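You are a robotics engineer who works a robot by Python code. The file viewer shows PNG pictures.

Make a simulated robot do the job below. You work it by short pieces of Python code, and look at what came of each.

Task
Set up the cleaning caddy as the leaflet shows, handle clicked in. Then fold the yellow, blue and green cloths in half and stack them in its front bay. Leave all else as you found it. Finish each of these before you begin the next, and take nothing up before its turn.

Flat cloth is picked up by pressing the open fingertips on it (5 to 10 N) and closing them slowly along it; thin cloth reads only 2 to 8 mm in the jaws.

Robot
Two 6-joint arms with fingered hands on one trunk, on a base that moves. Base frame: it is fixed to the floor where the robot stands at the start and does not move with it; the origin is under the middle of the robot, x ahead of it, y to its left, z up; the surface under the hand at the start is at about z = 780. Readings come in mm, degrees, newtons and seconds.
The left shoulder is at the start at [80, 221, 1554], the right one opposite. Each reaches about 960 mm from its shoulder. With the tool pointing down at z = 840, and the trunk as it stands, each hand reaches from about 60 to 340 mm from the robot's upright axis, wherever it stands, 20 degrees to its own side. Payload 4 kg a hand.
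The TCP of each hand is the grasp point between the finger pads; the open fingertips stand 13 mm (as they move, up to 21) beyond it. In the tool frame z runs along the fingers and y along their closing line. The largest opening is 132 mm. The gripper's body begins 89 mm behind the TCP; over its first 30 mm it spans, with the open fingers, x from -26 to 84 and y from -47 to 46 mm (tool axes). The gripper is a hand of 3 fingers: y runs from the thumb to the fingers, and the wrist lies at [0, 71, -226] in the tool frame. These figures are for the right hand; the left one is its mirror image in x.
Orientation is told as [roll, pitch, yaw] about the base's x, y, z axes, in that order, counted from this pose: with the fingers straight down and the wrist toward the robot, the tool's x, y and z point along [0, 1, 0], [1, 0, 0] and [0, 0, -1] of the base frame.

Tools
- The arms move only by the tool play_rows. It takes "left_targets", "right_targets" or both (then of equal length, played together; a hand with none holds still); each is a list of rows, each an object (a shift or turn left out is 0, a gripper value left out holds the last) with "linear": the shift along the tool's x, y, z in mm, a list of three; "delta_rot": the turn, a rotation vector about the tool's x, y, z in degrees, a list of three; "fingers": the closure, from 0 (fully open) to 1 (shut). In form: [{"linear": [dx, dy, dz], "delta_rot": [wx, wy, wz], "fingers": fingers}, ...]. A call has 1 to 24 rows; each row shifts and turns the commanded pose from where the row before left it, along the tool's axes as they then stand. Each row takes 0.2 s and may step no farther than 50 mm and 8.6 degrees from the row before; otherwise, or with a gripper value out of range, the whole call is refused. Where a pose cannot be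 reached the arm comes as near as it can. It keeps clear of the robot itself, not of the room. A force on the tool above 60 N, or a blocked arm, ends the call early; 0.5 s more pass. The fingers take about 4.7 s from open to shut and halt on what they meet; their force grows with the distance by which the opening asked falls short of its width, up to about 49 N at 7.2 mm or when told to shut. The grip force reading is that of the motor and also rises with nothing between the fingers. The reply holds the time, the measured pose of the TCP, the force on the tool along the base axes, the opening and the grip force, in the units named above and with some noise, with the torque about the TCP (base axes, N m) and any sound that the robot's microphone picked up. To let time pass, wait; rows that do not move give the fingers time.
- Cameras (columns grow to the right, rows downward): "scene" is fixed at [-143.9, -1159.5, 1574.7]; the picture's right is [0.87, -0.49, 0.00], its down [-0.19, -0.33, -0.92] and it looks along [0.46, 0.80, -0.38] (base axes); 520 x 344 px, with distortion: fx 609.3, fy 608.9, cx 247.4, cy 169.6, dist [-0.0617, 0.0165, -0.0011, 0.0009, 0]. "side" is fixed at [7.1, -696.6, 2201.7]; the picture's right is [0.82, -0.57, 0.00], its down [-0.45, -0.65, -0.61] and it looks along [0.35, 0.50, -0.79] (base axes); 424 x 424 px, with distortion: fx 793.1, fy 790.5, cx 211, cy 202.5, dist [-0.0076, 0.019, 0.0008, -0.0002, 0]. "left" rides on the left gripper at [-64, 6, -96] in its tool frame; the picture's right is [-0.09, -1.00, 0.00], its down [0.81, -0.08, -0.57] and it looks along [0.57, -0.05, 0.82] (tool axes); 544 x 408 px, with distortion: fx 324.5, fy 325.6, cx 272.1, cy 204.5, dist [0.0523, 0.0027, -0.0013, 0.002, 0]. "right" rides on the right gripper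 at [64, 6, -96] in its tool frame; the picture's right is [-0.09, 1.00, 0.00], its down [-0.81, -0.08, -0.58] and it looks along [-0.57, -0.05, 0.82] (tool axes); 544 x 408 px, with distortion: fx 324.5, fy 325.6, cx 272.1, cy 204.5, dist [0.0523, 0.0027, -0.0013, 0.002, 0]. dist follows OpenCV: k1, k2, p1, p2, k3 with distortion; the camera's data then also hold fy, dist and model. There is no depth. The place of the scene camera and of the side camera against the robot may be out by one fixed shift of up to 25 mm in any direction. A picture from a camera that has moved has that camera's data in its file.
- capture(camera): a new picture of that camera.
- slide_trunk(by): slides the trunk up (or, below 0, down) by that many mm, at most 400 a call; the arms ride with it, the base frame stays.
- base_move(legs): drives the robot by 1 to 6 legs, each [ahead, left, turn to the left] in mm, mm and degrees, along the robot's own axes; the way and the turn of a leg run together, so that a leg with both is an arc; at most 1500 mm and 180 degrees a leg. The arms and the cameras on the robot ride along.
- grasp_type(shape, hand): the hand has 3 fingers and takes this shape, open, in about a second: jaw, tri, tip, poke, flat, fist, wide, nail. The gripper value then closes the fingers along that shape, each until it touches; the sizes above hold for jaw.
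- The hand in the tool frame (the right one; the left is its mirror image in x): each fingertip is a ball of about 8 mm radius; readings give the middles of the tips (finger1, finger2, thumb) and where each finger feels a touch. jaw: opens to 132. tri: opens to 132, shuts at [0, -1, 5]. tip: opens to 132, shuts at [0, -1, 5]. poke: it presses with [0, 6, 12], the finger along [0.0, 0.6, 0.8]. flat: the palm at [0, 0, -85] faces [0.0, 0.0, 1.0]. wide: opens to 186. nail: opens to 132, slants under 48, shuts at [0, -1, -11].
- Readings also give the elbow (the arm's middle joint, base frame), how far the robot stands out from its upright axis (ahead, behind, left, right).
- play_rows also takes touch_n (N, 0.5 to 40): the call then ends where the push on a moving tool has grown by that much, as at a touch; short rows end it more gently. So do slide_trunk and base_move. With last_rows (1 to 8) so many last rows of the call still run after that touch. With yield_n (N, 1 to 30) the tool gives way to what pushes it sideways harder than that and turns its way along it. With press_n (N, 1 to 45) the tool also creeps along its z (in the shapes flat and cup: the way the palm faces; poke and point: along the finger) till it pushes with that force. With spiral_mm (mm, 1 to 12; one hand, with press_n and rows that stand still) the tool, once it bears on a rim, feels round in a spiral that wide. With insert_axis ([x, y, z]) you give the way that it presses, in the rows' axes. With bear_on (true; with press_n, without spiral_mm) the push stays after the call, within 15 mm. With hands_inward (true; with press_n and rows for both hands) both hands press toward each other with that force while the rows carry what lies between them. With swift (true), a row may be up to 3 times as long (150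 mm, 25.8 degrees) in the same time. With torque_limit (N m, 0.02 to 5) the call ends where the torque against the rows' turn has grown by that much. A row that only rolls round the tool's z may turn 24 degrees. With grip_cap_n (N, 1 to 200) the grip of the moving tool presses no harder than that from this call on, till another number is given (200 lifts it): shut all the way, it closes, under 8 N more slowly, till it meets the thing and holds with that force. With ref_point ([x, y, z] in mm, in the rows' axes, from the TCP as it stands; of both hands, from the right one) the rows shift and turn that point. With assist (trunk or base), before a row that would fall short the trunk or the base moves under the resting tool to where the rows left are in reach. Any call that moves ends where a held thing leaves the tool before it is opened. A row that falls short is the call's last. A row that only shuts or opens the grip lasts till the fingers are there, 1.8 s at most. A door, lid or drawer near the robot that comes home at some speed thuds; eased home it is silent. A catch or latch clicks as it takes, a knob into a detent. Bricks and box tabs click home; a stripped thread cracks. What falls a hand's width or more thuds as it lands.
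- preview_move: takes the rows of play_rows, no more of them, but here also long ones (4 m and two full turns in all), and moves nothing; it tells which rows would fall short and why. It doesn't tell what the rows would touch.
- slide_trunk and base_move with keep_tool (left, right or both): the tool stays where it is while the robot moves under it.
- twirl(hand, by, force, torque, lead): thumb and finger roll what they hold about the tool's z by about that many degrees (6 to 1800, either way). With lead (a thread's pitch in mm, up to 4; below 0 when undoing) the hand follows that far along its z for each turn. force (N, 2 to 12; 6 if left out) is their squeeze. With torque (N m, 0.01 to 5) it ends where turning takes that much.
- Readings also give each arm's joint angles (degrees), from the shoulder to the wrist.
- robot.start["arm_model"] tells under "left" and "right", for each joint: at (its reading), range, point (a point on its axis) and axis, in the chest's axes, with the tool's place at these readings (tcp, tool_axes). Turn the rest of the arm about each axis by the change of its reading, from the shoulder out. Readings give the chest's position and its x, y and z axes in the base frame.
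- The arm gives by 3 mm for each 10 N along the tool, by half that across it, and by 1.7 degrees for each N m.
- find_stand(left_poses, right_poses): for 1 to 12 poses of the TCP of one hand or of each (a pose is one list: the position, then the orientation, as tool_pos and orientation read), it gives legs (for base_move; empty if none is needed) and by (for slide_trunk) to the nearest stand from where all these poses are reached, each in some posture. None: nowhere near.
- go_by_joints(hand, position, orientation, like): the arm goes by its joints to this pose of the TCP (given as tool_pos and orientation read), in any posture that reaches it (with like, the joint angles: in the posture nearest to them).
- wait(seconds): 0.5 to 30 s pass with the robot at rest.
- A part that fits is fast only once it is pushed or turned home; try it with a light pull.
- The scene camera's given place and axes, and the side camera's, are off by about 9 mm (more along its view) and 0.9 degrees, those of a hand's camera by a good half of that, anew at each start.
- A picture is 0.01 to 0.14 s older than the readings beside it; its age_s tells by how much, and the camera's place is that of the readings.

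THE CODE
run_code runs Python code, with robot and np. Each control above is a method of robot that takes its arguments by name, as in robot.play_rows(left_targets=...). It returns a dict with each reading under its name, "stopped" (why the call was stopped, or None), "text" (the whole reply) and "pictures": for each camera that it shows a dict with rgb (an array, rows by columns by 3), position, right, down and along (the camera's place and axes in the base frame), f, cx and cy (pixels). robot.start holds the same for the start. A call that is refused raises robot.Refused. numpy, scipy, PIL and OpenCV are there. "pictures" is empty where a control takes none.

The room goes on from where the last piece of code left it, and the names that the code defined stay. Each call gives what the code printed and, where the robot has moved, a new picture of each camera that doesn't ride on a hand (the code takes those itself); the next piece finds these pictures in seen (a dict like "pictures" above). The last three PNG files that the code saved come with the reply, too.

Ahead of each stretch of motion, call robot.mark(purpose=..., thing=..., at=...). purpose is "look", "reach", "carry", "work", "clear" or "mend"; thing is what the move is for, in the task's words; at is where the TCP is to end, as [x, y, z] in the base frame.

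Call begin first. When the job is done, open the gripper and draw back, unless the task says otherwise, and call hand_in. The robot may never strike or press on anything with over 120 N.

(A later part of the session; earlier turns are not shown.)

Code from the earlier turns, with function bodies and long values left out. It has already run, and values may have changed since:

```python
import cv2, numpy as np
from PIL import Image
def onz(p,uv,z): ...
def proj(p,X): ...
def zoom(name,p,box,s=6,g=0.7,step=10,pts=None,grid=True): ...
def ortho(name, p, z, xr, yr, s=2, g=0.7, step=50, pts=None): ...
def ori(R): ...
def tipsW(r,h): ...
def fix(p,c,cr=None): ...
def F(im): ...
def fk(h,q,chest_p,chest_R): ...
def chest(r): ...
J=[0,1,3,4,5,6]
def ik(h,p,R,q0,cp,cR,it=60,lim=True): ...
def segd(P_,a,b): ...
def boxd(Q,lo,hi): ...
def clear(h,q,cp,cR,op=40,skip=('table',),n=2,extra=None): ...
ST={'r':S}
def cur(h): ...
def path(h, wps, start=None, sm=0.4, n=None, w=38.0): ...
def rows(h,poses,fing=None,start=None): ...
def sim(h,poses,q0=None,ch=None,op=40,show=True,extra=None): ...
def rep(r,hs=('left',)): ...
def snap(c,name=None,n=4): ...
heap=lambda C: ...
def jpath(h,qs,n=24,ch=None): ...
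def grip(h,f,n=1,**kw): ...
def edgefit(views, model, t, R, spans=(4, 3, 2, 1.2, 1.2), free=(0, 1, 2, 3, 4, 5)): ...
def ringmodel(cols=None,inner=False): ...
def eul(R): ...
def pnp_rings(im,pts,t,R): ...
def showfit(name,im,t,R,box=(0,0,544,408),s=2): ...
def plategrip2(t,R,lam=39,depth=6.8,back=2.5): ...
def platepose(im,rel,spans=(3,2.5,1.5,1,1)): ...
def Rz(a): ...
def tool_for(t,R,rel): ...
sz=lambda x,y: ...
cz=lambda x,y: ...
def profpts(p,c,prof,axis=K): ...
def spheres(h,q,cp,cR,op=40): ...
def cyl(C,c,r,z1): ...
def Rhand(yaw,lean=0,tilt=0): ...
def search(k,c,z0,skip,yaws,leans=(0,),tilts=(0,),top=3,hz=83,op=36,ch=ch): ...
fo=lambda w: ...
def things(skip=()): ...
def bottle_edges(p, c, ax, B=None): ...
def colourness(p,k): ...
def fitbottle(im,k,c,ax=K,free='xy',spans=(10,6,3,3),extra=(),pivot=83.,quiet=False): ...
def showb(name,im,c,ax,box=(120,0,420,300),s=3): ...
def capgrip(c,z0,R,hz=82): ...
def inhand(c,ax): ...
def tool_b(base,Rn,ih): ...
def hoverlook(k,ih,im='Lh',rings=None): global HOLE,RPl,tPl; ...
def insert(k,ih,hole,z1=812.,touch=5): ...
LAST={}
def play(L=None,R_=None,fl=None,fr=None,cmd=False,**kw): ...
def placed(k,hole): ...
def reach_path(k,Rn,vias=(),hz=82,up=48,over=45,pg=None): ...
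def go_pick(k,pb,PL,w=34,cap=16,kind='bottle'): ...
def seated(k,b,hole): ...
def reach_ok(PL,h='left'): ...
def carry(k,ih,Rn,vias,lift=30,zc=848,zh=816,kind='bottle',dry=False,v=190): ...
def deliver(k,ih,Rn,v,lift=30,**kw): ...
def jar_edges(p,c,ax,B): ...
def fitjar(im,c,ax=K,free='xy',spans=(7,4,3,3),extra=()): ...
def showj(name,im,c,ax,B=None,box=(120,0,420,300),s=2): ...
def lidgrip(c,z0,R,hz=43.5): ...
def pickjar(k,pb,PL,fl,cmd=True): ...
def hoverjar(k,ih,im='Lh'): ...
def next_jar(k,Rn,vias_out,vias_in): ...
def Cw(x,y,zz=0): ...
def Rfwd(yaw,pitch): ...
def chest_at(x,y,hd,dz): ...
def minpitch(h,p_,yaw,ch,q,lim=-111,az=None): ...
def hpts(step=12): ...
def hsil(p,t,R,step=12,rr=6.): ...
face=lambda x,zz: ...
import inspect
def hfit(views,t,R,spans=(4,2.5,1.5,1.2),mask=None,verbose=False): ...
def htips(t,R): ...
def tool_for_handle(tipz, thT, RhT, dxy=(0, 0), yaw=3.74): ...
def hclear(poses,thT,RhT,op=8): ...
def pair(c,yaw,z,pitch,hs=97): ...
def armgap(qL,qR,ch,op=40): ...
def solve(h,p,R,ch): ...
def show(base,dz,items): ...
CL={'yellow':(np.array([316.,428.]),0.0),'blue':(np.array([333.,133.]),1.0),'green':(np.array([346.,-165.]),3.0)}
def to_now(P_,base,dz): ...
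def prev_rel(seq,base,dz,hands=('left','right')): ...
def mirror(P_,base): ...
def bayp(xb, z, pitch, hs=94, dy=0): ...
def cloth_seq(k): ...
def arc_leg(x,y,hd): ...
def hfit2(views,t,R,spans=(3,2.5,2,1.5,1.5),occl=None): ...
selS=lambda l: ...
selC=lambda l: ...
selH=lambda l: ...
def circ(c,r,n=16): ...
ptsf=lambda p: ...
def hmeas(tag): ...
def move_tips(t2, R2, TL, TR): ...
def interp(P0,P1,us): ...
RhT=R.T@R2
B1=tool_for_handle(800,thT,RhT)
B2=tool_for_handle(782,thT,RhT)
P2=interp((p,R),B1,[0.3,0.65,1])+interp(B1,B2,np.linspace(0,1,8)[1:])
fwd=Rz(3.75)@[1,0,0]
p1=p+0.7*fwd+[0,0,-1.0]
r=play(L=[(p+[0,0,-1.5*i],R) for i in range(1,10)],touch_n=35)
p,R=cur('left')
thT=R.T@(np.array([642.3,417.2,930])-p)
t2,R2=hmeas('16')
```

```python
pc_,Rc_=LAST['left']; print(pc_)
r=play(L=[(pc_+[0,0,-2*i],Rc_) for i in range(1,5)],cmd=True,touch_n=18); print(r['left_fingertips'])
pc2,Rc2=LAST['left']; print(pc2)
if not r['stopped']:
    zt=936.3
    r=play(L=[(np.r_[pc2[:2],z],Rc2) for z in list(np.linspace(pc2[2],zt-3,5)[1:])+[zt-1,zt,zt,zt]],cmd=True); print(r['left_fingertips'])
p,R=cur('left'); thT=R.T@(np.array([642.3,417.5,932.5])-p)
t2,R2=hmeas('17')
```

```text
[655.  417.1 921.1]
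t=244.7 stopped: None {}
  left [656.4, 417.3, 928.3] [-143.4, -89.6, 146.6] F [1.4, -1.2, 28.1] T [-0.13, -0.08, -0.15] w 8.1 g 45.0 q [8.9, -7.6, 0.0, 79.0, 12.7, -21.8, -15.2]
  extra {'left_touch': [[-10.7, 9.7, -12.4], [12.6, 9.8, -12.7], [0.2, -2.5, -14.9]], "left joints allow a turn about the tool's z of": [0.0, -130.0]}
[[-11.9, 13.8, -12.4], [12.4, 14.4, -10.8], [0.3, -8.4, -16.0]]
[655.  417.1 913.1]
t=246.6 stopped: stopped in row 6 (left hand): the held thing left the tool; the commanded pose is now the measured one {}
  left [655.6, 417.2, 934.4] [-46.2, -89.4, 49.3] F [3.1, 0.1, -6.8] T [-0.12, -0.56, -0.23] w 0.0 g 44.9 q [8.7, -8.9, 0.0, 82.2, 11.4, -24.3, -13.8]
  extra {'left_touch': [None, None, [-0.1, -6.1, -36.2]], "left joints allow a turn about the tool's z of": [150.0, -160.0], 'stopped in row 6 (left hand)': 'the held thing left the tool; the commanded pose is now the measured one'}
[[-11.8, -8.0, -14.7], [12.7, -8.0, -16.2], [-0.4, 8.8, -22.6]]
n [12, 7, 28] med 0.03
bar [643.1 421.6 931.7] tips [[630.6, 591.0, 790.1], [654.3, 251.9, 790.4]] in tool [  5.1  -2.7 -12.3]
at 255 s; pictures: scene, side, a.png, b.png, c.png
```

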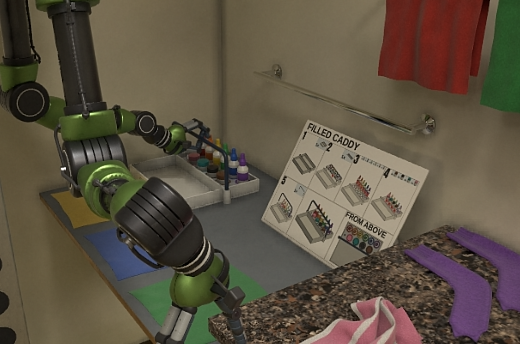

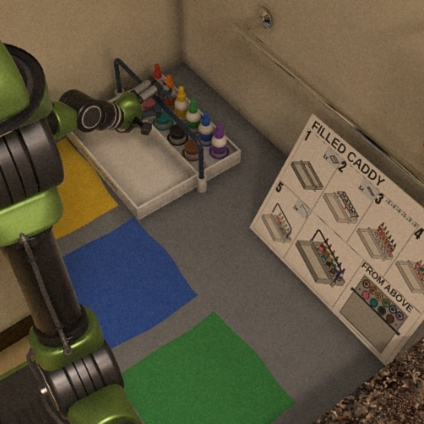

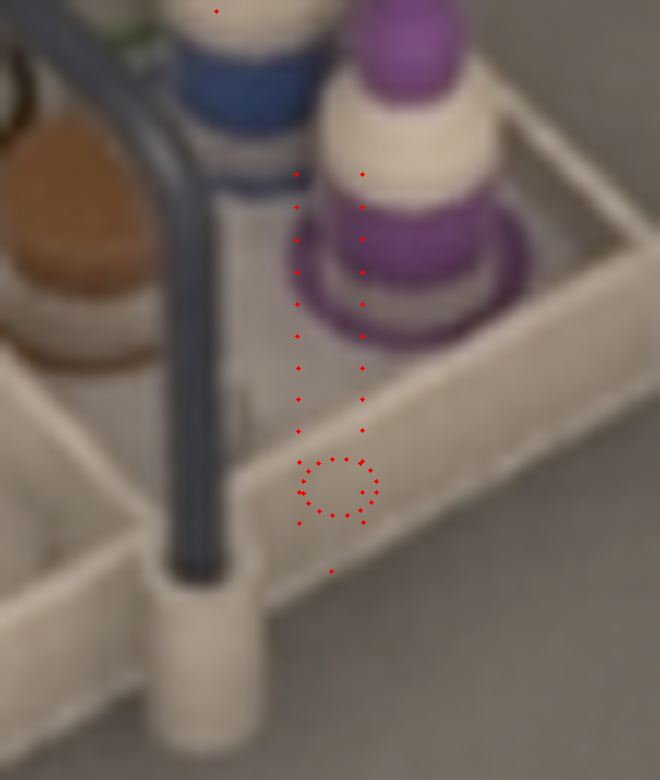

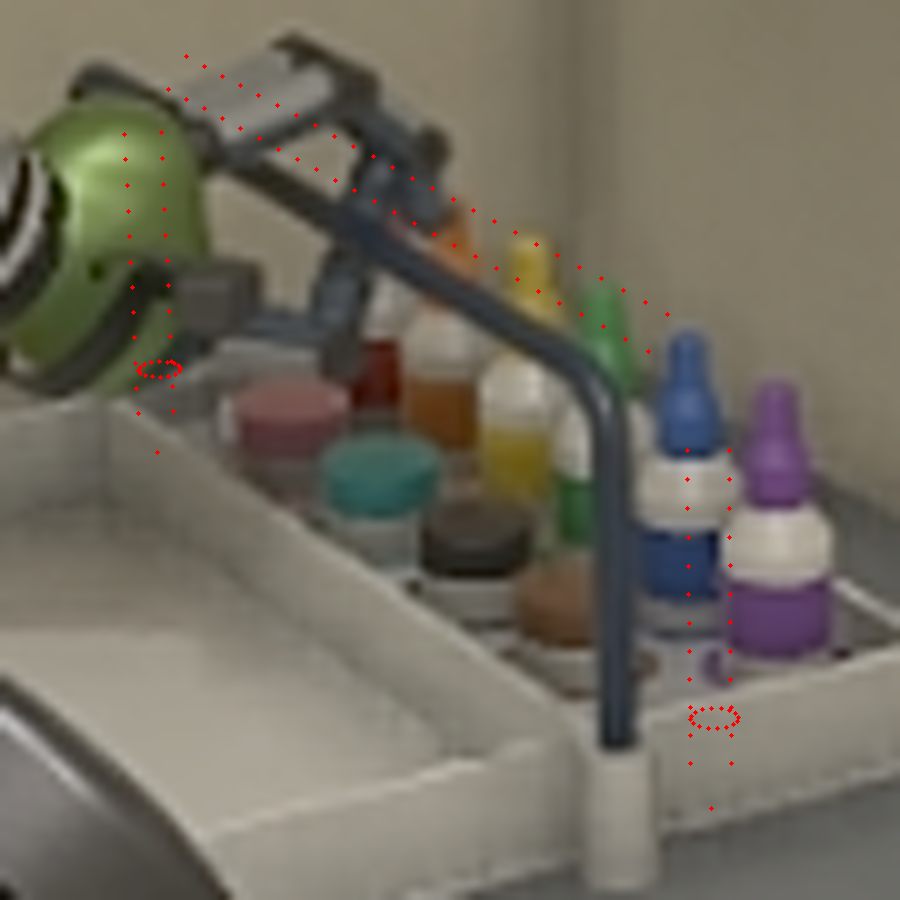

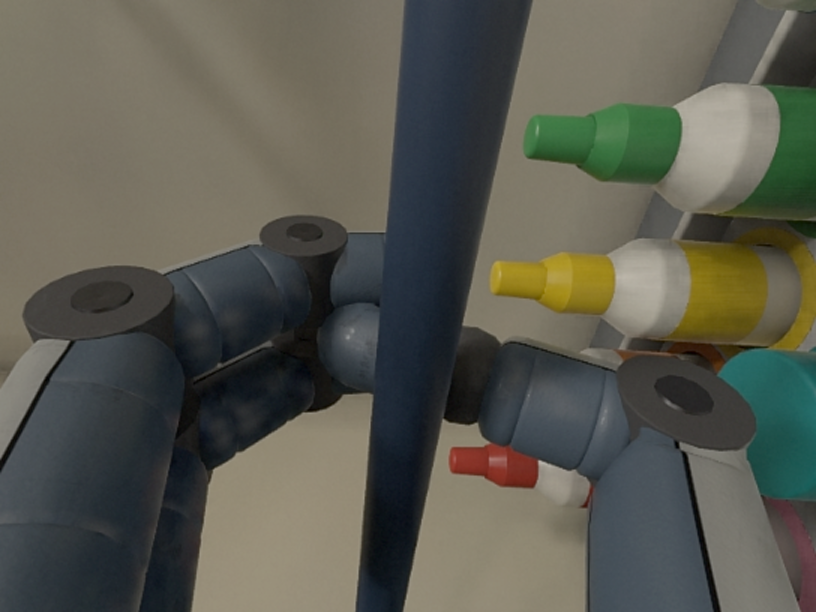

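```python
c1=robot.capture(camera='side'); c2=robot.capture(camera='scene'); c3=robot.capture(camera='left')
print({k:v for k,v in c3.items() if k not in('pictures','text')})
ps=fix(c1['pictures']['side'],'side'); pc=fix(c2['pictures']['scene'],'scene'); pl=fix(c3['pictures']['left'],'left')
p,R=cur('left')
t3,R3=hfit2([(ps,1,selS),(pc,1,selC),(pl,0.1,selH)],np.array([613,419,932.]),Rz(3)@np.column_stack([[0,0,-1.],[0,-1,0],[-1,0,0]]),spans=(6,5,3,2,1.5,1.5))
print(t3.round(1),htips(t3,R3).round(1).tolist(),(R.T@(t3-p)).round(1))
zoom('a.png',ps,(50,40,270,240),s=5,grid=False,pts=proj(ps,hsil(ps,t3,R3)[0]))
zoom('b.png',pc,(110,110,280,230),s=6,grid=False,pts=proj(pc,hsil(pc,t3,R3)[0]))
ortho('c.png',ps,781.5,(330,800),(180,640),s=2)
```

```text
{'stopped': None, 'taken': ''}
n [123, 74, 32] med 0.17
[614.2 416.2 932.3] [[608.3, 586.0, 790.7], [620.9, 246.2, 790.9]] [  1.2  -2.4 -41.4]
at 258 s; pictures: a.png, b.png, c.png
```

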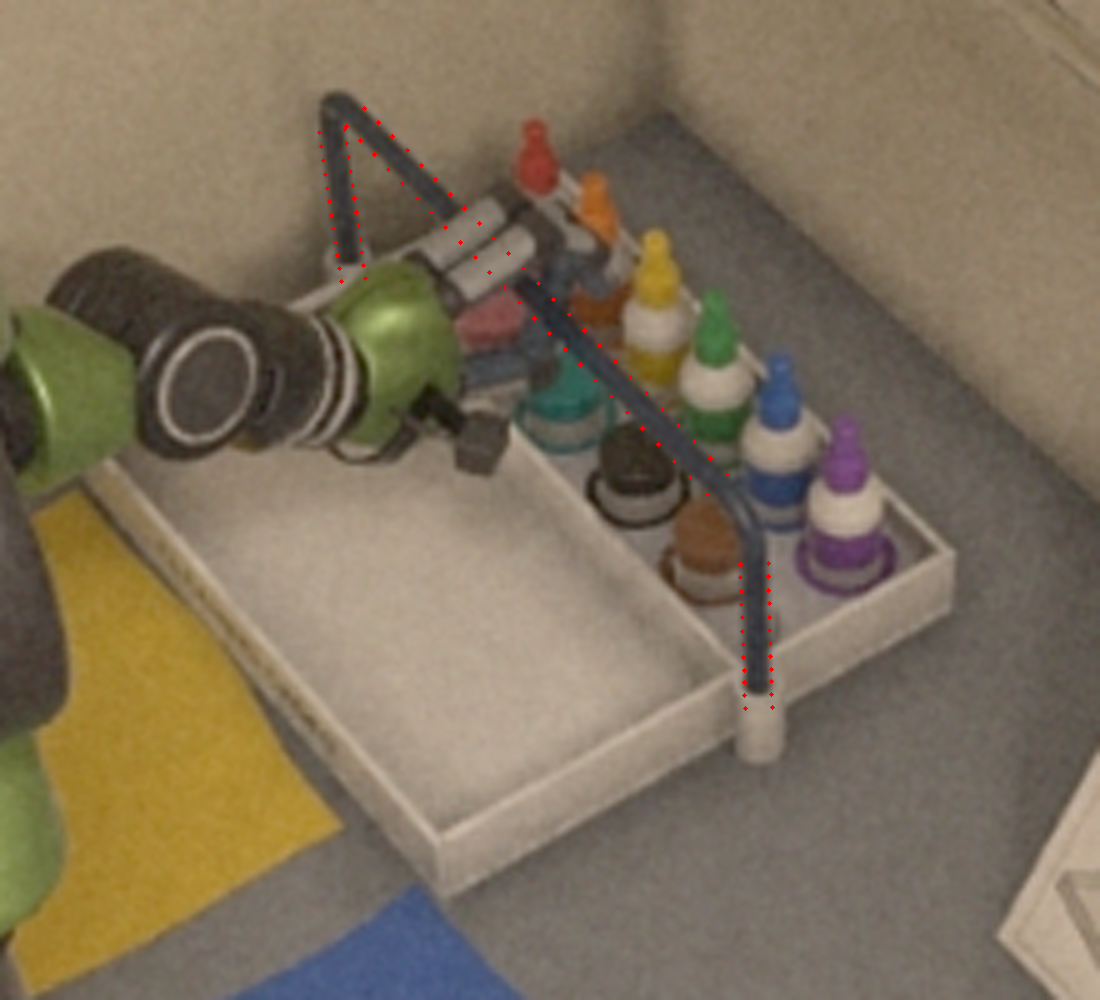

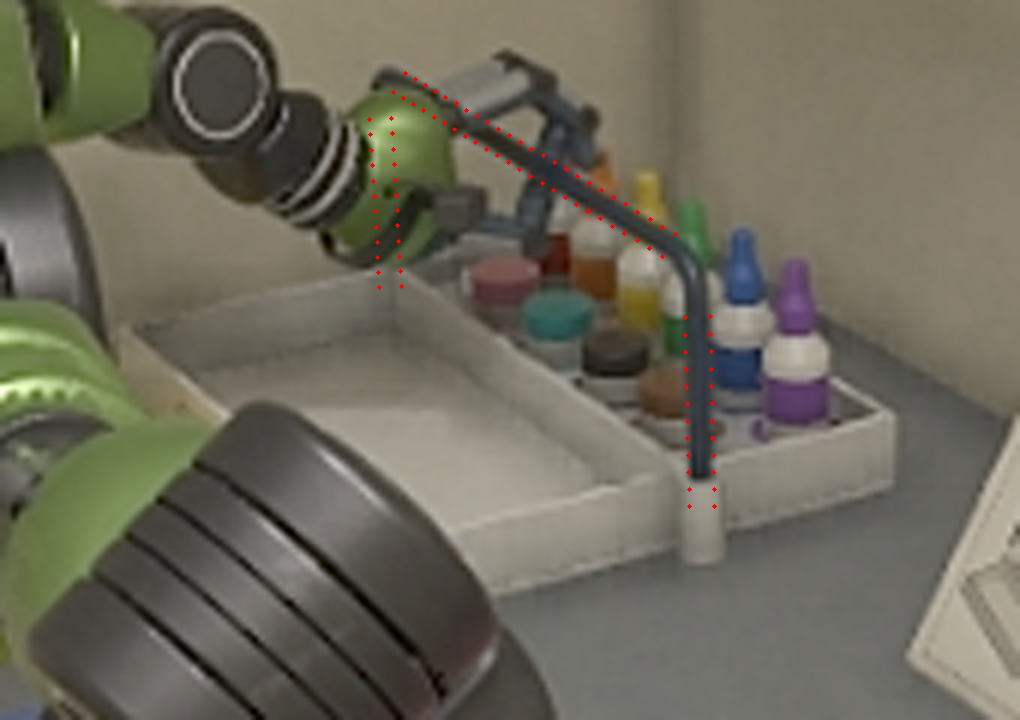

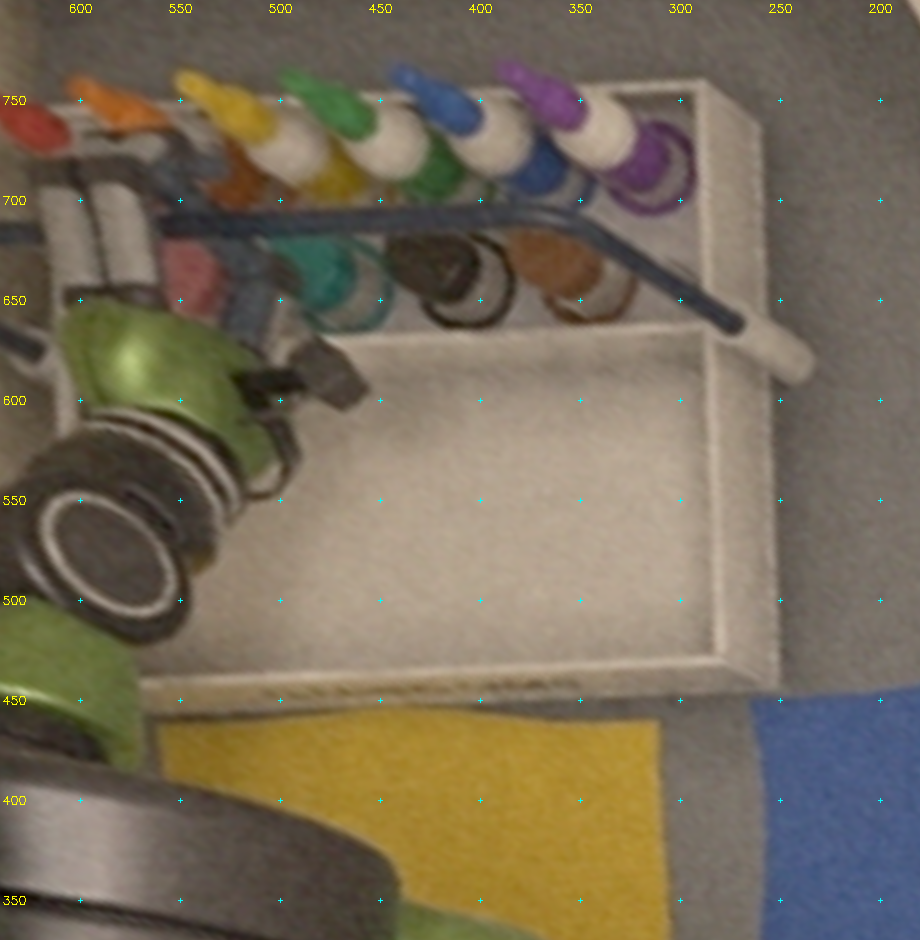

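```python
robot.mark(purpose='mend',thing='cleaning caddy',at=[637,417,933])
p,R=cur('left'); R_=Rfwd(2.6,90); f2=Rz(2.6)@[1,0,0]; pb=np.array([614.2,416.6,933.2])
PL=[(p+[0,0,-0.3*min(i,4)],R) for i in range(1,8)]
PL+=path('left',[(pb-6*f2,R_,90)],start=PL[-1],sm=0.3)
n1=len(PL); PL+=[PL[-1]]*3
fl=[fo(23)]*(n1-1)+[fo(3)]*4
r=play(L=PL,fl=fl,grip_cap_n=15); print(r['left_fingertips'])
pl=snap('left','left18',1); ps=snap('side','side18',2); pc=snap('scene','scene18',2)
t3,R3=hfit2([(ps,1,selS),(pc,1,selC),(pl,0.1,selH)],t3,R3,spans=(5,3,2,1.5,1.5)); p,R=cur('left')
print(t3.round(1),htips(t3,R3).round(1).tolist(),(R.T@(t3-p)).round(1))
zoom('c.png',pl,(0,0,544,408),s=1.5,grid=False)
```

```text
t=262.0 stopped: None {}
  left [607.1, 416.0, 934.2] [-104.2, -89.9, 106.8] F [1.3, 0.5, -2.4] T [-0.12, -0.38, -0.24] w 5.2 g 0.1 q [10.6, -15.6, 0.0, 87.6, 16.3, -23.1, -20.1]
  extra {'left_mean force': [1.24, 0.24, -2.32], 'right_mean force': [0.49, 0.49, -0.81], "left joints allow a turn about the tool's z of": [10.0, -160.0]}
[[-12.1, 9.9, -10.4], [11.0, 9.4, -11.4], [0.1, -11.3, -12.9]]
n [136, 72, 58] med 0.17
[614.2 416.2 932.4] [[608.3, 586.1, 790.9], [620.9, 246.3, 790.9]] [-0.1 -1.8  7.1]
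at 262 s; pictures: scene, side, c.png
```

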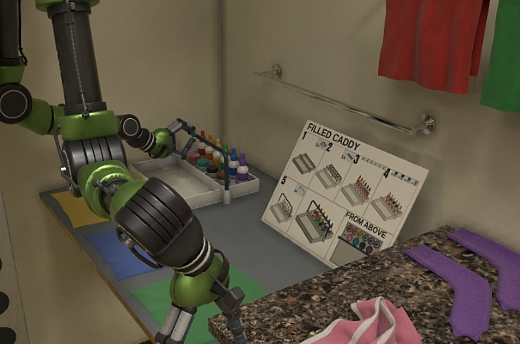

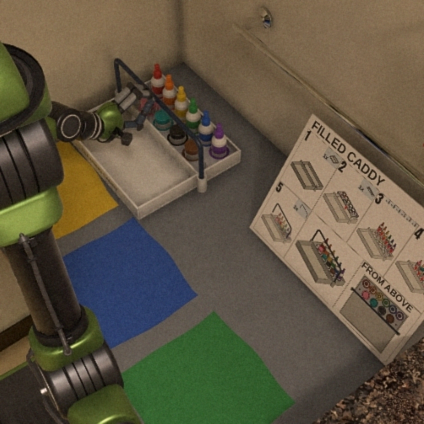

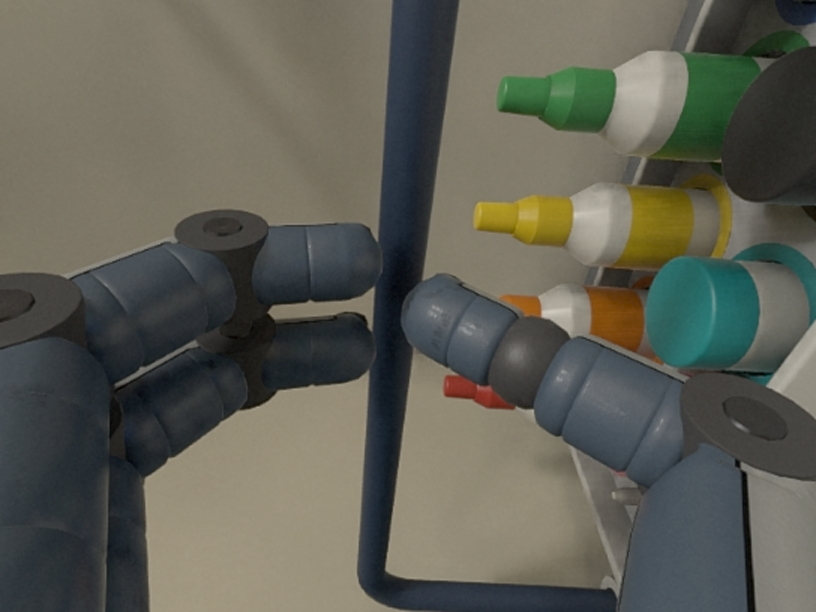

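```python
p,R=cur('left')
PL=[(p+d*f2+[0,0,-0.5],Rfwd(2.8,90)) for d in(4,8,12,16,20,24,28,31)]
r=play(L=PL,fl=fo(2),touch_n=7)
pl=snap('left','left19',1); ps=snap('side','side19',4); pc=snap('scene','scene19',4); p,R=cur('left')
t3,R3=hfit2([(ps,1,selS),(pc,1,selC),(pl,0.1,selH)],p+R@[0,-1.5,-2.5],Rz(0.8)@R3,spans=(6,4,3,2,1.5,1.5))
print(t3.round(1),htips(t3,R3).round(1).tolist(),(R.T@(t3-p)).round(1))
zoom('a.png',ps,(50,40,270,240),s=5,grid=False,pts=proj(ps,hsil(ps,t3,R3)[0]))
ortho('c.png',ps,781.5,(330,800),(180,640),s=2)
```

```text
t=263.4 stopped: stopped in row 4 (left hand): the force on the tool changed by as much as was asked; the commanded pose now lies on the row's line, as far along as the tool got {}
  left [612.9, 416.4, 932.3] [-25.2, -89.7, 27.8] F [-0.4, 0.2, -2.5] T [-0.14, -0.39, -0.23] w 0.0 g 14.7 q [10.5, -14.7, 0.0, 86.8, 15.8, -23.4, -19.6]
  extra {"left joints allow a turn about the tool's z of": [10.0, -160.0], 'stopped in row 4 (left hand)': "the force on the tool changed by as much as was asked; the commanded pose now lies on the row's line, as far along as the tool got"}
n [141, 73, 56] med 0.18
[614.5 416.6 932.1] [[608.5, 586.6, 790.7], [621.3, 246.8, 790.6]] [ 0.1 -0.1  1.6]
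at 263 s; pictures: scene, side, a.png, c.png
```

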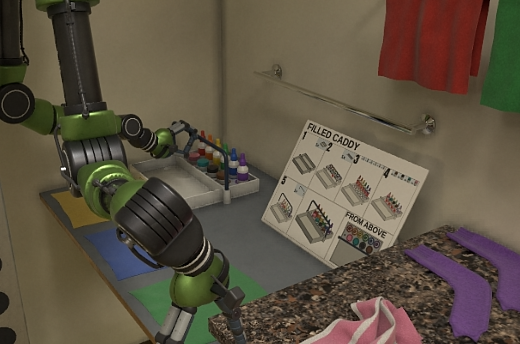

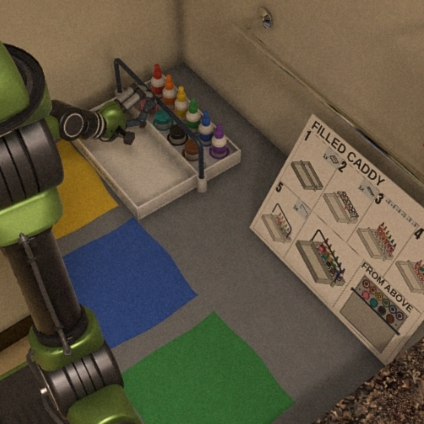

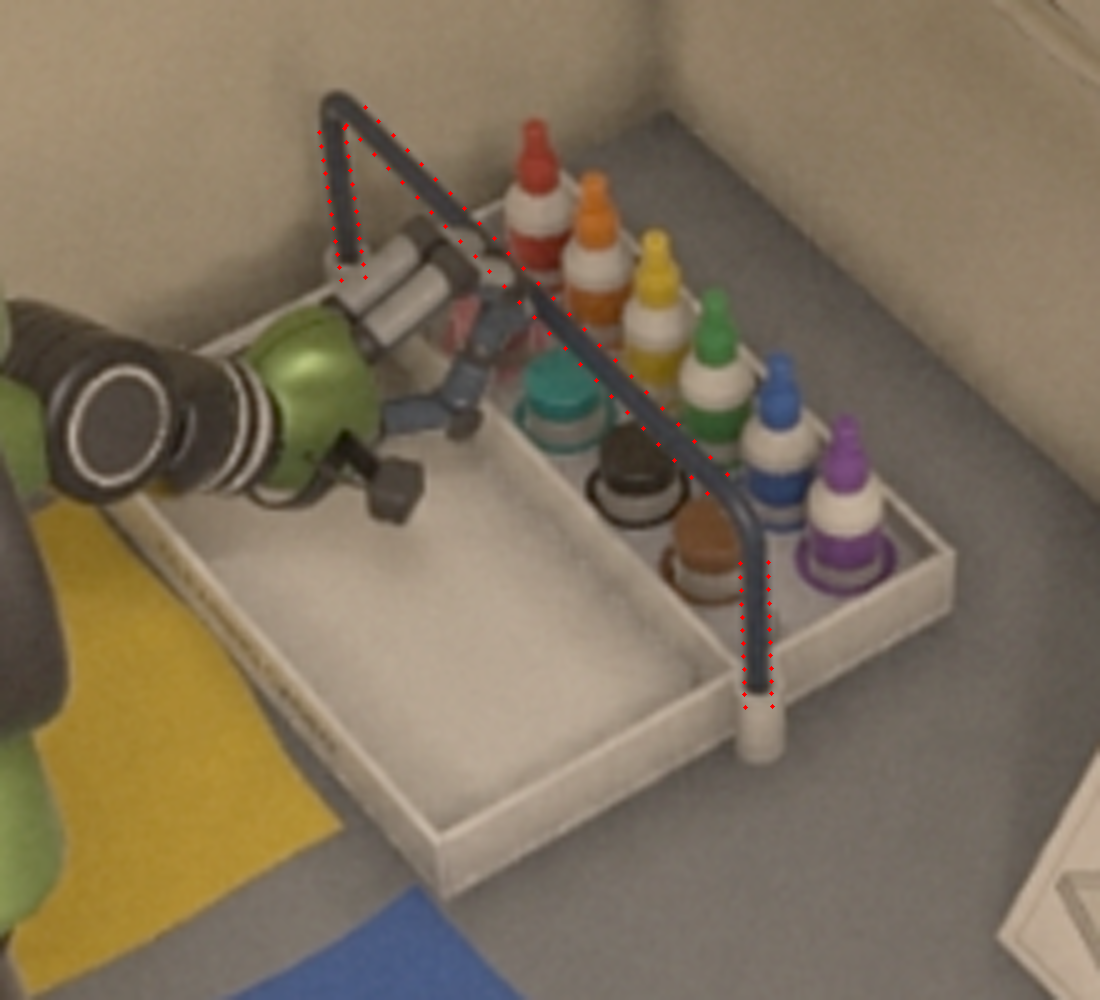

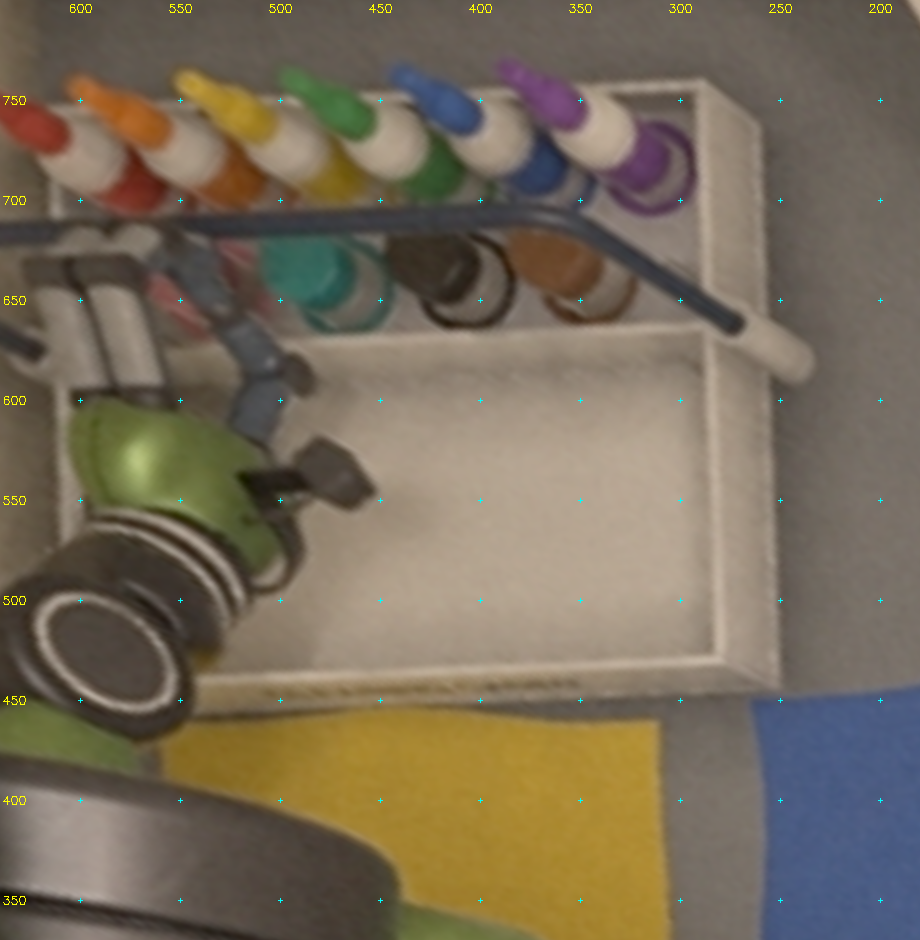

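```python
cM=np.array([614.7,416.6,0]); cY=2.15; RC=Rz(cY); BARZ=932.2
p0=F('side0'); zoom('a.png',p0,(195,150,240,200),s=12,step=5)
def obst():
    ex={}
    loc=lambda C:(C-cM)@RC
    ex['front']=lambda C:boxd(loc(C),[-166,-159,700],[-161,159,822])
    ex['sides']=lambda C:np.minimum(boxd(loc(C),[-166,154,700],[117,159,822]),boxd(loc(C),[-166,-159,700],[117,-154,822]))
    ex['rear']=lambda C:np.minimum(boxd(loc(C),[-3,-159,700],[117,159,822]),np.minimum(boxd(loc(C),[12,-120,700],[55,120,836]),boxd(loc(C),[62,-150,700],[100,150,900])))
    ex['handle']=lambda C:np.minimum.reduce([segd(loc(C),[0,-170,BARZ],[0,170,BARZ]),segd(loc(C),[0,-170,BARZ],[0,-170,790]),segd(loc(C),[0,170,BARZ],[0,170,790])])-6
    ex['heap']=heap
    return ex
def bayp(xb,z,pitch,hs=94,dy=0): return pair(cM+RC@[xb,dy,0],cY,z,pitch,hs)
CL['yellow']=(np.array([315.,428.]),0.0)
W1=(np.array([540,435,925.]),Rfwd(2,60))
PL=path('left',[((590,418,932),Rfwd(2.5,86),120),(W1[0],W1[1],150)],sm=0.4)
qL=sim('left',PL,op=10,extra=obst()); reach_ok(PL)
ch=chest(ST['r']); print(clear('left',qL,*ch,132,n=3,extra=obst()))
c,yw=CL['yellow']
V1=pair(c+[60,0],yw,890,20,94); V2=pair(c+[3,0],yw,828,5,94); V3=pair(c,yw,798,1.5,94)
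for P_ in(V1,V2,V3): print(solve('left',*P_[0],ch)[0][J].round(0),solve('right',*P_[1],ch)[0][J].round(0))
print(cur('right')[0],ST['r']['right_joint angles'])
for q in[(60,-8,100,25,-108,60),(20,-14,105,8,-105,35),(-25,-8,104,10,-105,40)]:
    t_,R_=fk('right',np.insert(np.array(q,float),2,0),*ch)[:2]; print(q,t_.round(0),np.round(ori(R_),0))
```

```text
left 7 rows; ik err 0.2 end [ 16. -19. 106.   5. -68. -15.] min [ 11. -19.  87.   5. -68. -20.] max [ 16. -15. 106.  16. -25. -15.] 
    [(-1, 'handle', 'fing', 0), (58, 'rear', 'fing', 0), (69, 'front', 'palm', 0), (105, 'lwall', 'wrist', 6)]
preview: every row is in reach
[(48, 'handle', 'fing'), (55, 'front', 'fing'), (101, 'rear', 'fing')]
[  35.  -15.  108.  -12. -109.  -38.] [-61.  15.  74.  18. -99.  63.]
[  35.  -13.   95.  -21. -111.  -37.] [-61.  19.  58.  30. -95.  58.]
[  34.  -10.   86.  -21. -109.  -35.] [-60.  23.  45.  32. -90.  53.]
[ 158.2 -542.3  983.6] [94.3, 10.5, 0.0, 95.5, 36.1, -108.5, 78.0]
(60, -8, 100, 25, -108, 60) [ 312. -343.  880.] [  -0.  -11. -115.]
(20, -14, 105, 8, -105, 35) [ 419. -207.  878.] [ -1. -24. -53.]
(-25, -8, 104, 10, -105, 40) [473.  55. 907.] [  2. -27. -14.]
at 263 s; pictures: scene, side, a.png
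```

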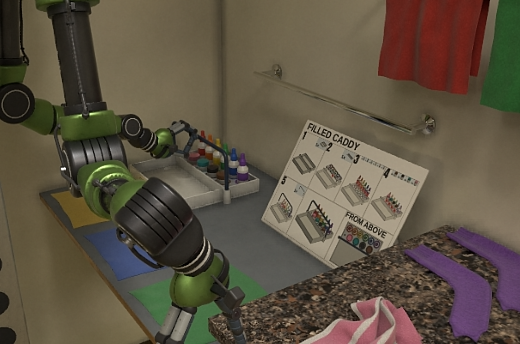

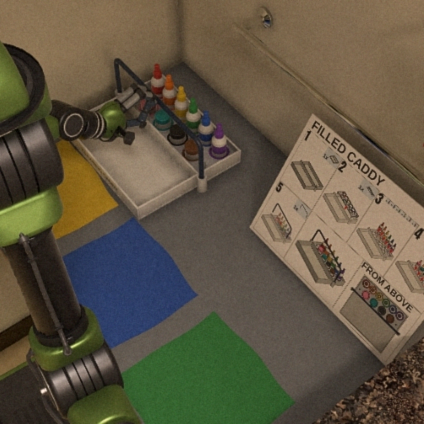

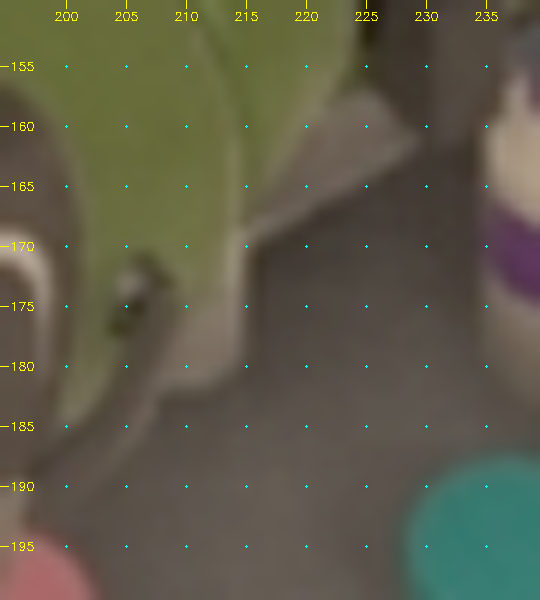

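```python
print(onz(p0,(210.3,177.5),781), onz(F('side4'),(213.5,181.3),781))
qV1=solve('right',*V1[1],ch)[0][J]
def rightpath(vias,n):
    return jpath('right',vias+[qV1],n=n)
for vias in([(62,6,102,28,-111,64),(25,0,104,18,-108,55),(-20,0,98,12,-103,50)],[(62,9,102,28,-110,64),(22,4,103,16,-108,52),(-22,4,95,12,-103,50)]):
    PR=rightpath(vias,28); sim('right',PR,op=132,extra=obst())
    print([tuple(a[0].round(0).astype(int).tolist()) for a in PR[::3]], max(np.linalg.norm(r_['linear']) for r_ in rows('right',PR)),max(np.linalg.norm(r_['delta_rot']) for r_ in rows('right',PR)))
    print(robot.preview_move(right_targets=rows('right',PR)[:24])['text'].split('\n')[0][:300])
```

```text
[654.5 259.7 781. ] [654.2 246.2 781. ]
right 28 rows; ik err 0.0 end [-61.  15.  74.  18. -99.  63.] min [ -61.   -1.   74.   12. -111.   50.] max [ 91.  15. 104.  36. -99.  77.] 
    [(-4, 'heap', 'fing', 3), (45, 'counter', 'fing', 8), (56, 'front', 'fing', 23), (56, 'sides', 'fing', 23)]
[(177, -541, 984), (288, -512, 988), (391, -448, 985), (473, -350, 970), (525, -233, 953), (549, -108, 939), (544, 20, 925), (511, 144, 909), (449, 256, 896), (375, 334, 890)] 43.09919438922263 7.41063647738843
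every row is in reach
right 28 rows; ik err 0.0 end [-61.  15.  74.  18. -99.  63.] min [ -61.    3.   74.   12. -110.   49.] max [ 91.  15. 103.  36. -99.  77.] 
    [(4, 'heap', 'fing', 1), (51, 'front', 'fing', 23), (51, 'sides', 'fing', 23), (53, 'handle', 'fing', 23)]
[(178, -544, 987), (301, -529, 1006), (418, -468, 1010), (508, -368, 998), (563, -246, 979), (586, -114, 960), (575, 20, 940), (532, 147, 920), (459, 259, 901), (375, 334, 890)] 45.32411982598228 7.791811663534996
every row is in reach
at 263 s; pictures: scene, side
```

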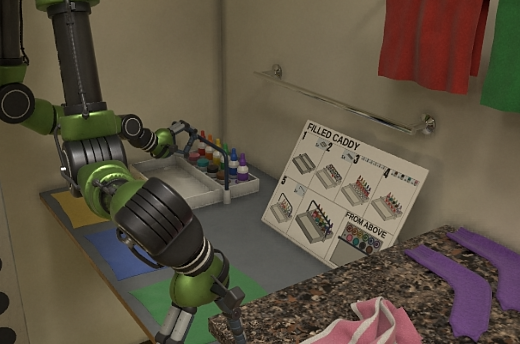

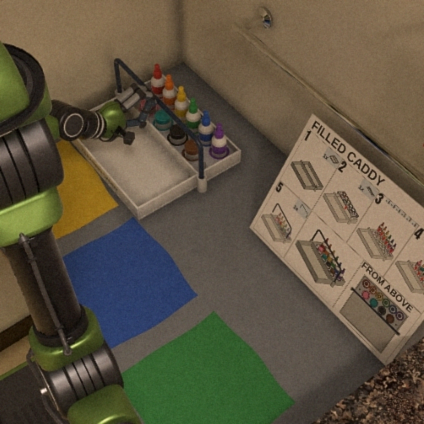

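```python
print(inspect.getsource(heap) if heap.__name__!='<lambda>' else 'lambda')
for vias in([(74,1,112,30,-112,70),(45,-4,113,20,-111,58),(10,-6,110,12,-107,50),(-28,0,96,12,-102,52)],[(76,3,113,30,-112,70),(48,-1,113,20,-111,58),(12,-4,110,12,-107,50),(-28,1,96,12,-102,52)]):
    PR=rightpath(vias,28); sim('right',PR,op=132,extra=obst())
    print([tuple(a[0].round(0).astype(int).tolist()) for a in PR[::3]], max(np.linalg.norm(r_['linear']) for r_ in rows('right',PR)),max(np.linalg.norm(r_['delta_rot']) for r_ in rows('right',PR)))
    print(robot.preview_move(right_targets=rows('right',PR)[:24])['text'].split('\n')[0][:300])
```

```text
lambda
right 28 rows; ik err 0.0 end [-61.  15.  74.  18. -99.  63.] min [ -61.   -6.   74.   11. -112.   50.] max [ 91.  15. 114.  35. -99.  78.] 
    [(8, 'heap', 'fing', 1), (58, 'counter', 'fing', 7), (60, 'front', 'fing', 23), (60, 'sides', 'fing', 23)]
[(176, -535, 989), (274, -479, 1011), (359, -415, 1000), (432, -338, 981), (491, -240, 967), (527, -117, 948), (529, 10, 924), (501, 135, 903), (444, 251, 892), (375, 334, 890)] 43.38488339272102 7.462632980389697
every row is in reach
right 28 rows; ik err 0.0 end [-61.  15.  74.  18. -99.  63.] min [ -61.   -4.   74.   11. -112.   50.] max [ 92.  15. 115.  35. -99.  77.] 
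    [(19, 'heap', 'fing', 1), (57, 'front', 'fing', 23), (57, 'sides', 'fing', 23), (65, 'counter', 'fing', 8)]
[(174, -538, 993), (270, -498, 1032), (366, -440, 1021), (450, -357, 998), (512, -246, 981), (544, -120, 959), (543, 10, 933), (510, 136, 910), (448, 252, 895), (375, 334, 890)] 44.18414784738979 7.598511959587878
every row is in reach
at 263 s; pictures: scene, side
```

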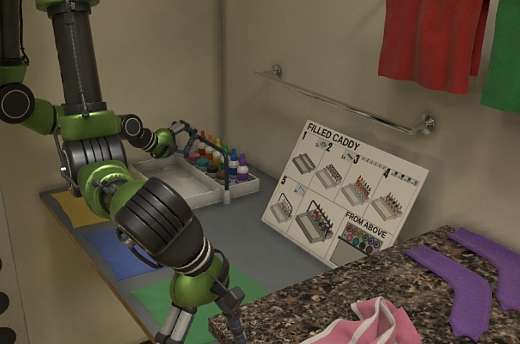

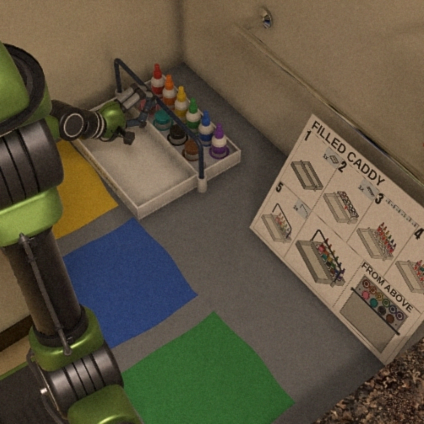

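```python
PL=path('left',[((590,418,932),Rfwd(2.5,86),120),(W1[0],W1[1],150)],sm=0.4)
robot.mark(purpose='clear',thing='handle',at=[540,435,925])
r=play(L=PL,fl=fo(40),grip_cap_n=25)
r=robot.grasp_type(shape='jaw',hand='left'); rep(r)
V3=pair(c,yw,803,1.2,94)
robot.mark(purpose='reach',thing='yellow cloth',at=[315,522,795])
vias=[(76,3,113,30,-112,70),(48,-1,113,20,-111,58),(12,-4,110,12,-107,50),(-28,1,96,12,-102,52)]
qV2=solve('right',*V2[1],chest(ST['r']))[0][J]
PRa=rightpath(vias,27)[:25]
PRb=path('right',[(V1[1][0]+[0,-4,0],V1[1][1],170),(V2[1][0],V2[1][1],140),(V3[1][0],V3[1][1],70)],start=PRa[-1],sm=0.01)
PR=PRa+PRb; n=len(PR)
PLa=path('left',[((440,500,912),Rfwd(1,35),100),(V1[0][0],V1[0][1],100),(V2[0][0],V2[0][1],90),(V3[0][0],V3[0][1],60)],sm=0.5,n=n-3)
PL=PLa+[PLa[-1]]*3
qL=sim('left',PL,op=90,extra=obst()); qR=sim('right',PR,op=90,extra=obst())
ch=chest(ST['r']); qa=np.array(ST['r']['left_joint angles']); qb=np.array(ST['r']['right_joint angles']); gaps=[]
for a,b in zip(PL,PR):
    qa=ik('left',*a,qa,*ch)[0]; qb=ik('right',*b,qb,*ch)[0]; gaps.append(armgap(qa,qb,ch,50)[0])
print(n,gaps,[round(np.linalg.norm(r_['linear'])) for r_ in rows('right',PR)])
def pv2(PL,PR,k=2):
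    idx=sorted(set(list(range(len(PL)-1,-1,-k))))[-24:]
    t=robot.preview_move(left_targets=rows('left',[PL[i] for i in idx]),right_targets=rows('right',[PR[i] for i in idx]))['text']
    L_=[l for l in t.split('\n') if 'fingertips at' not in l]; print('preview:',L_); return 'would fall short' not in t
okp=pv2(PL,PR)
```

```text
t=265.4 stopped: None {}
  left [540.0, 434.6, 926.4] [0.0, -60.2, 2.2] F [1.0, -0.2, -2.1] T [-0.07, -0.14, -0.12] w 39.8 g 0.1 q [15.7, -19.3, 0.0, 107.0, 5.0, -68.0, -14.6]
  extra {"left joints allow a turn about the tool's z of": [150.0, -180.0]}
t=266.2 stopped: None {}
  left [539.9, 434.5, 926.5] [0.0, -60.3, 2.3] F [0.8, 0.1, -1.7] T [-0.09, -0.12, -0.16] w 130.5 g 0.1 q [15.7, -19.3, 0.0, 107.0, 5.1, -68.0, -14.6]
left 32 rows; ik err 0.3 end [  33.  -10.   87.  -22. -110.  -35.] min [  16.  -19.   87.  -22. -110.  -38.] max [ 35. -10. 111.   5. -69. -15.] 
    [(16, 'lwall', 'wrist', 17), (43, 'handle', 'fing', 0), (45, 'front', 'fing', 6), (58, 'sides', 'fing', 20)]
right 32 rows; ik err 0.0 end [-59.  23.  46.  33. -91.  54.] min [ -61.   -4.   46.   11. -112.   50.] max [ 92.  23. 114.  35. -91.  77.] 
    [(32, 'heap', 'fing', 1), (56, 'front', 'fing', 22), (56, 'sides', 'fing', 22), (70, 'counter', 'fing', 8)]
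32 [302, 302, 302, 302, 301, 289, 277, 267, 256, 246, 237, 230, 225, 221, 219, 217, 216, 214, 211, 207, 200, 192, 179, 135, 95, 69, 39, 44, 29, 17, 12, 10] [19, 39, 39, 39, 39, 39, 40, 41, 42, 43, 44, 46, 46, 46, 46, 46, 46, 46, 46, 46, 46, 46, 46, 46, 46, 32, 33, 27, 27, 27, 15, 13]
preview: ['every row is in reach']
at 266 s; pictures: scene, side
```

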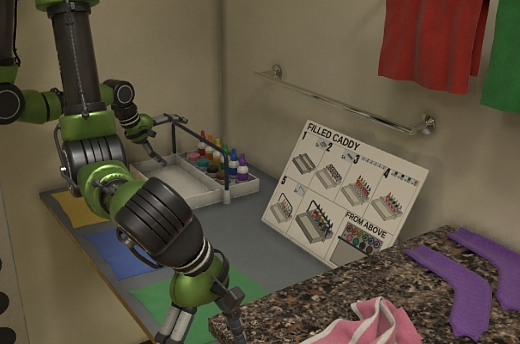

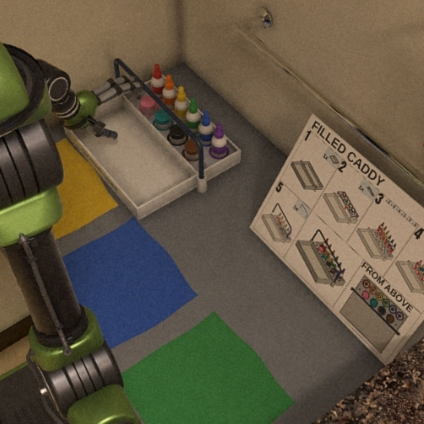

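```python
V3=pair(c,yw,807,1.2,94)
PR[-2]=(0.35*V2[1][0]+0.65*V3[1][0],PR[-2][1]); PR[-1]=V3[1]
PLa=path('left',[((440,500,912),Rfwd(1,35),100),(V1[0][0],V1[0][1],100),(V2[0][0],V2[0][1],90),(V3[0][0],V3[0][1],60)],sm=0.5,n=n-2); PL=PLa+[PLa[-1]]*2
r=play(L=PL,R_=PR,fl=fo(50),fr=fo(50),grip_cap_n=25)
print(r['left_fingertips'],r['right_fingertips'],tipsW(r,'left').round(1).tolist(),tipsW(r,'right').round(1).tolist(),r['chest position'])
pl=snap('left','LY0',2); pr=snap('right','RY0',2)
zoom('a.png',pl,(0,0,544,408),s=1.5,grid=False); zoom('b.png',pr,(0,0,544,408),s=1.5,grid=False)
ia=ortho(None,pl,781.5,(160,470),(290,600),s=2); ib=ortho(None,pr,781.5,(160,470),(290,600),s=2); Image.fromarray(np.hstack([ia,ib])).save('c.png')
```

```text
t=275.2 stopped: None {}
  left [316.5, 523.3, 806.9] [0.0, -0.9, -0.2] F [0.1, 0.1, 0.1] T [-0.02, 0.01, 0.0] w 50.1 g 0.1 q [33.2, -10.7, 0.0, 88.8, -21.8, -110.6, -35.2]
  right [315.2, 334.1, 805.8] [-0.2, -1.2, 0.1] F [0.6, 0.3, 0.0] T [-0.05, 0.09, 0.01] w 49.0 g 0.1 q [-59.5, 21.0, 0.0, 49.8, 32.7, -92.5, 54.7]
  extra {"left joints allow a turn about the tool's z of": [80.0, -20.0], "right joints allow a turn about the tool's z of": [100.0, -60.0]}
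[[-11.8, 33.3, 4.6], [12.0, 32.4, 4.6], [0.1, -33.4, 3.7]] [[12.0, 32.7, 6.4], [-12.1, 32.8, 5.4], [0.4, -34.2, 3.8]] [[349.8, 511.4, 802.8], [349.0, 535.2, 802.8], [283.2, 523.5, 802.7]] [[348.0, 346.1, 800.0], [348.1, 322.0, 801.1], [281.1, 334.4, 801.3]] [58.7, 141.4, 1517.9]
at 275 s; pictures: scene, side, a.png, b.png, c.png
```

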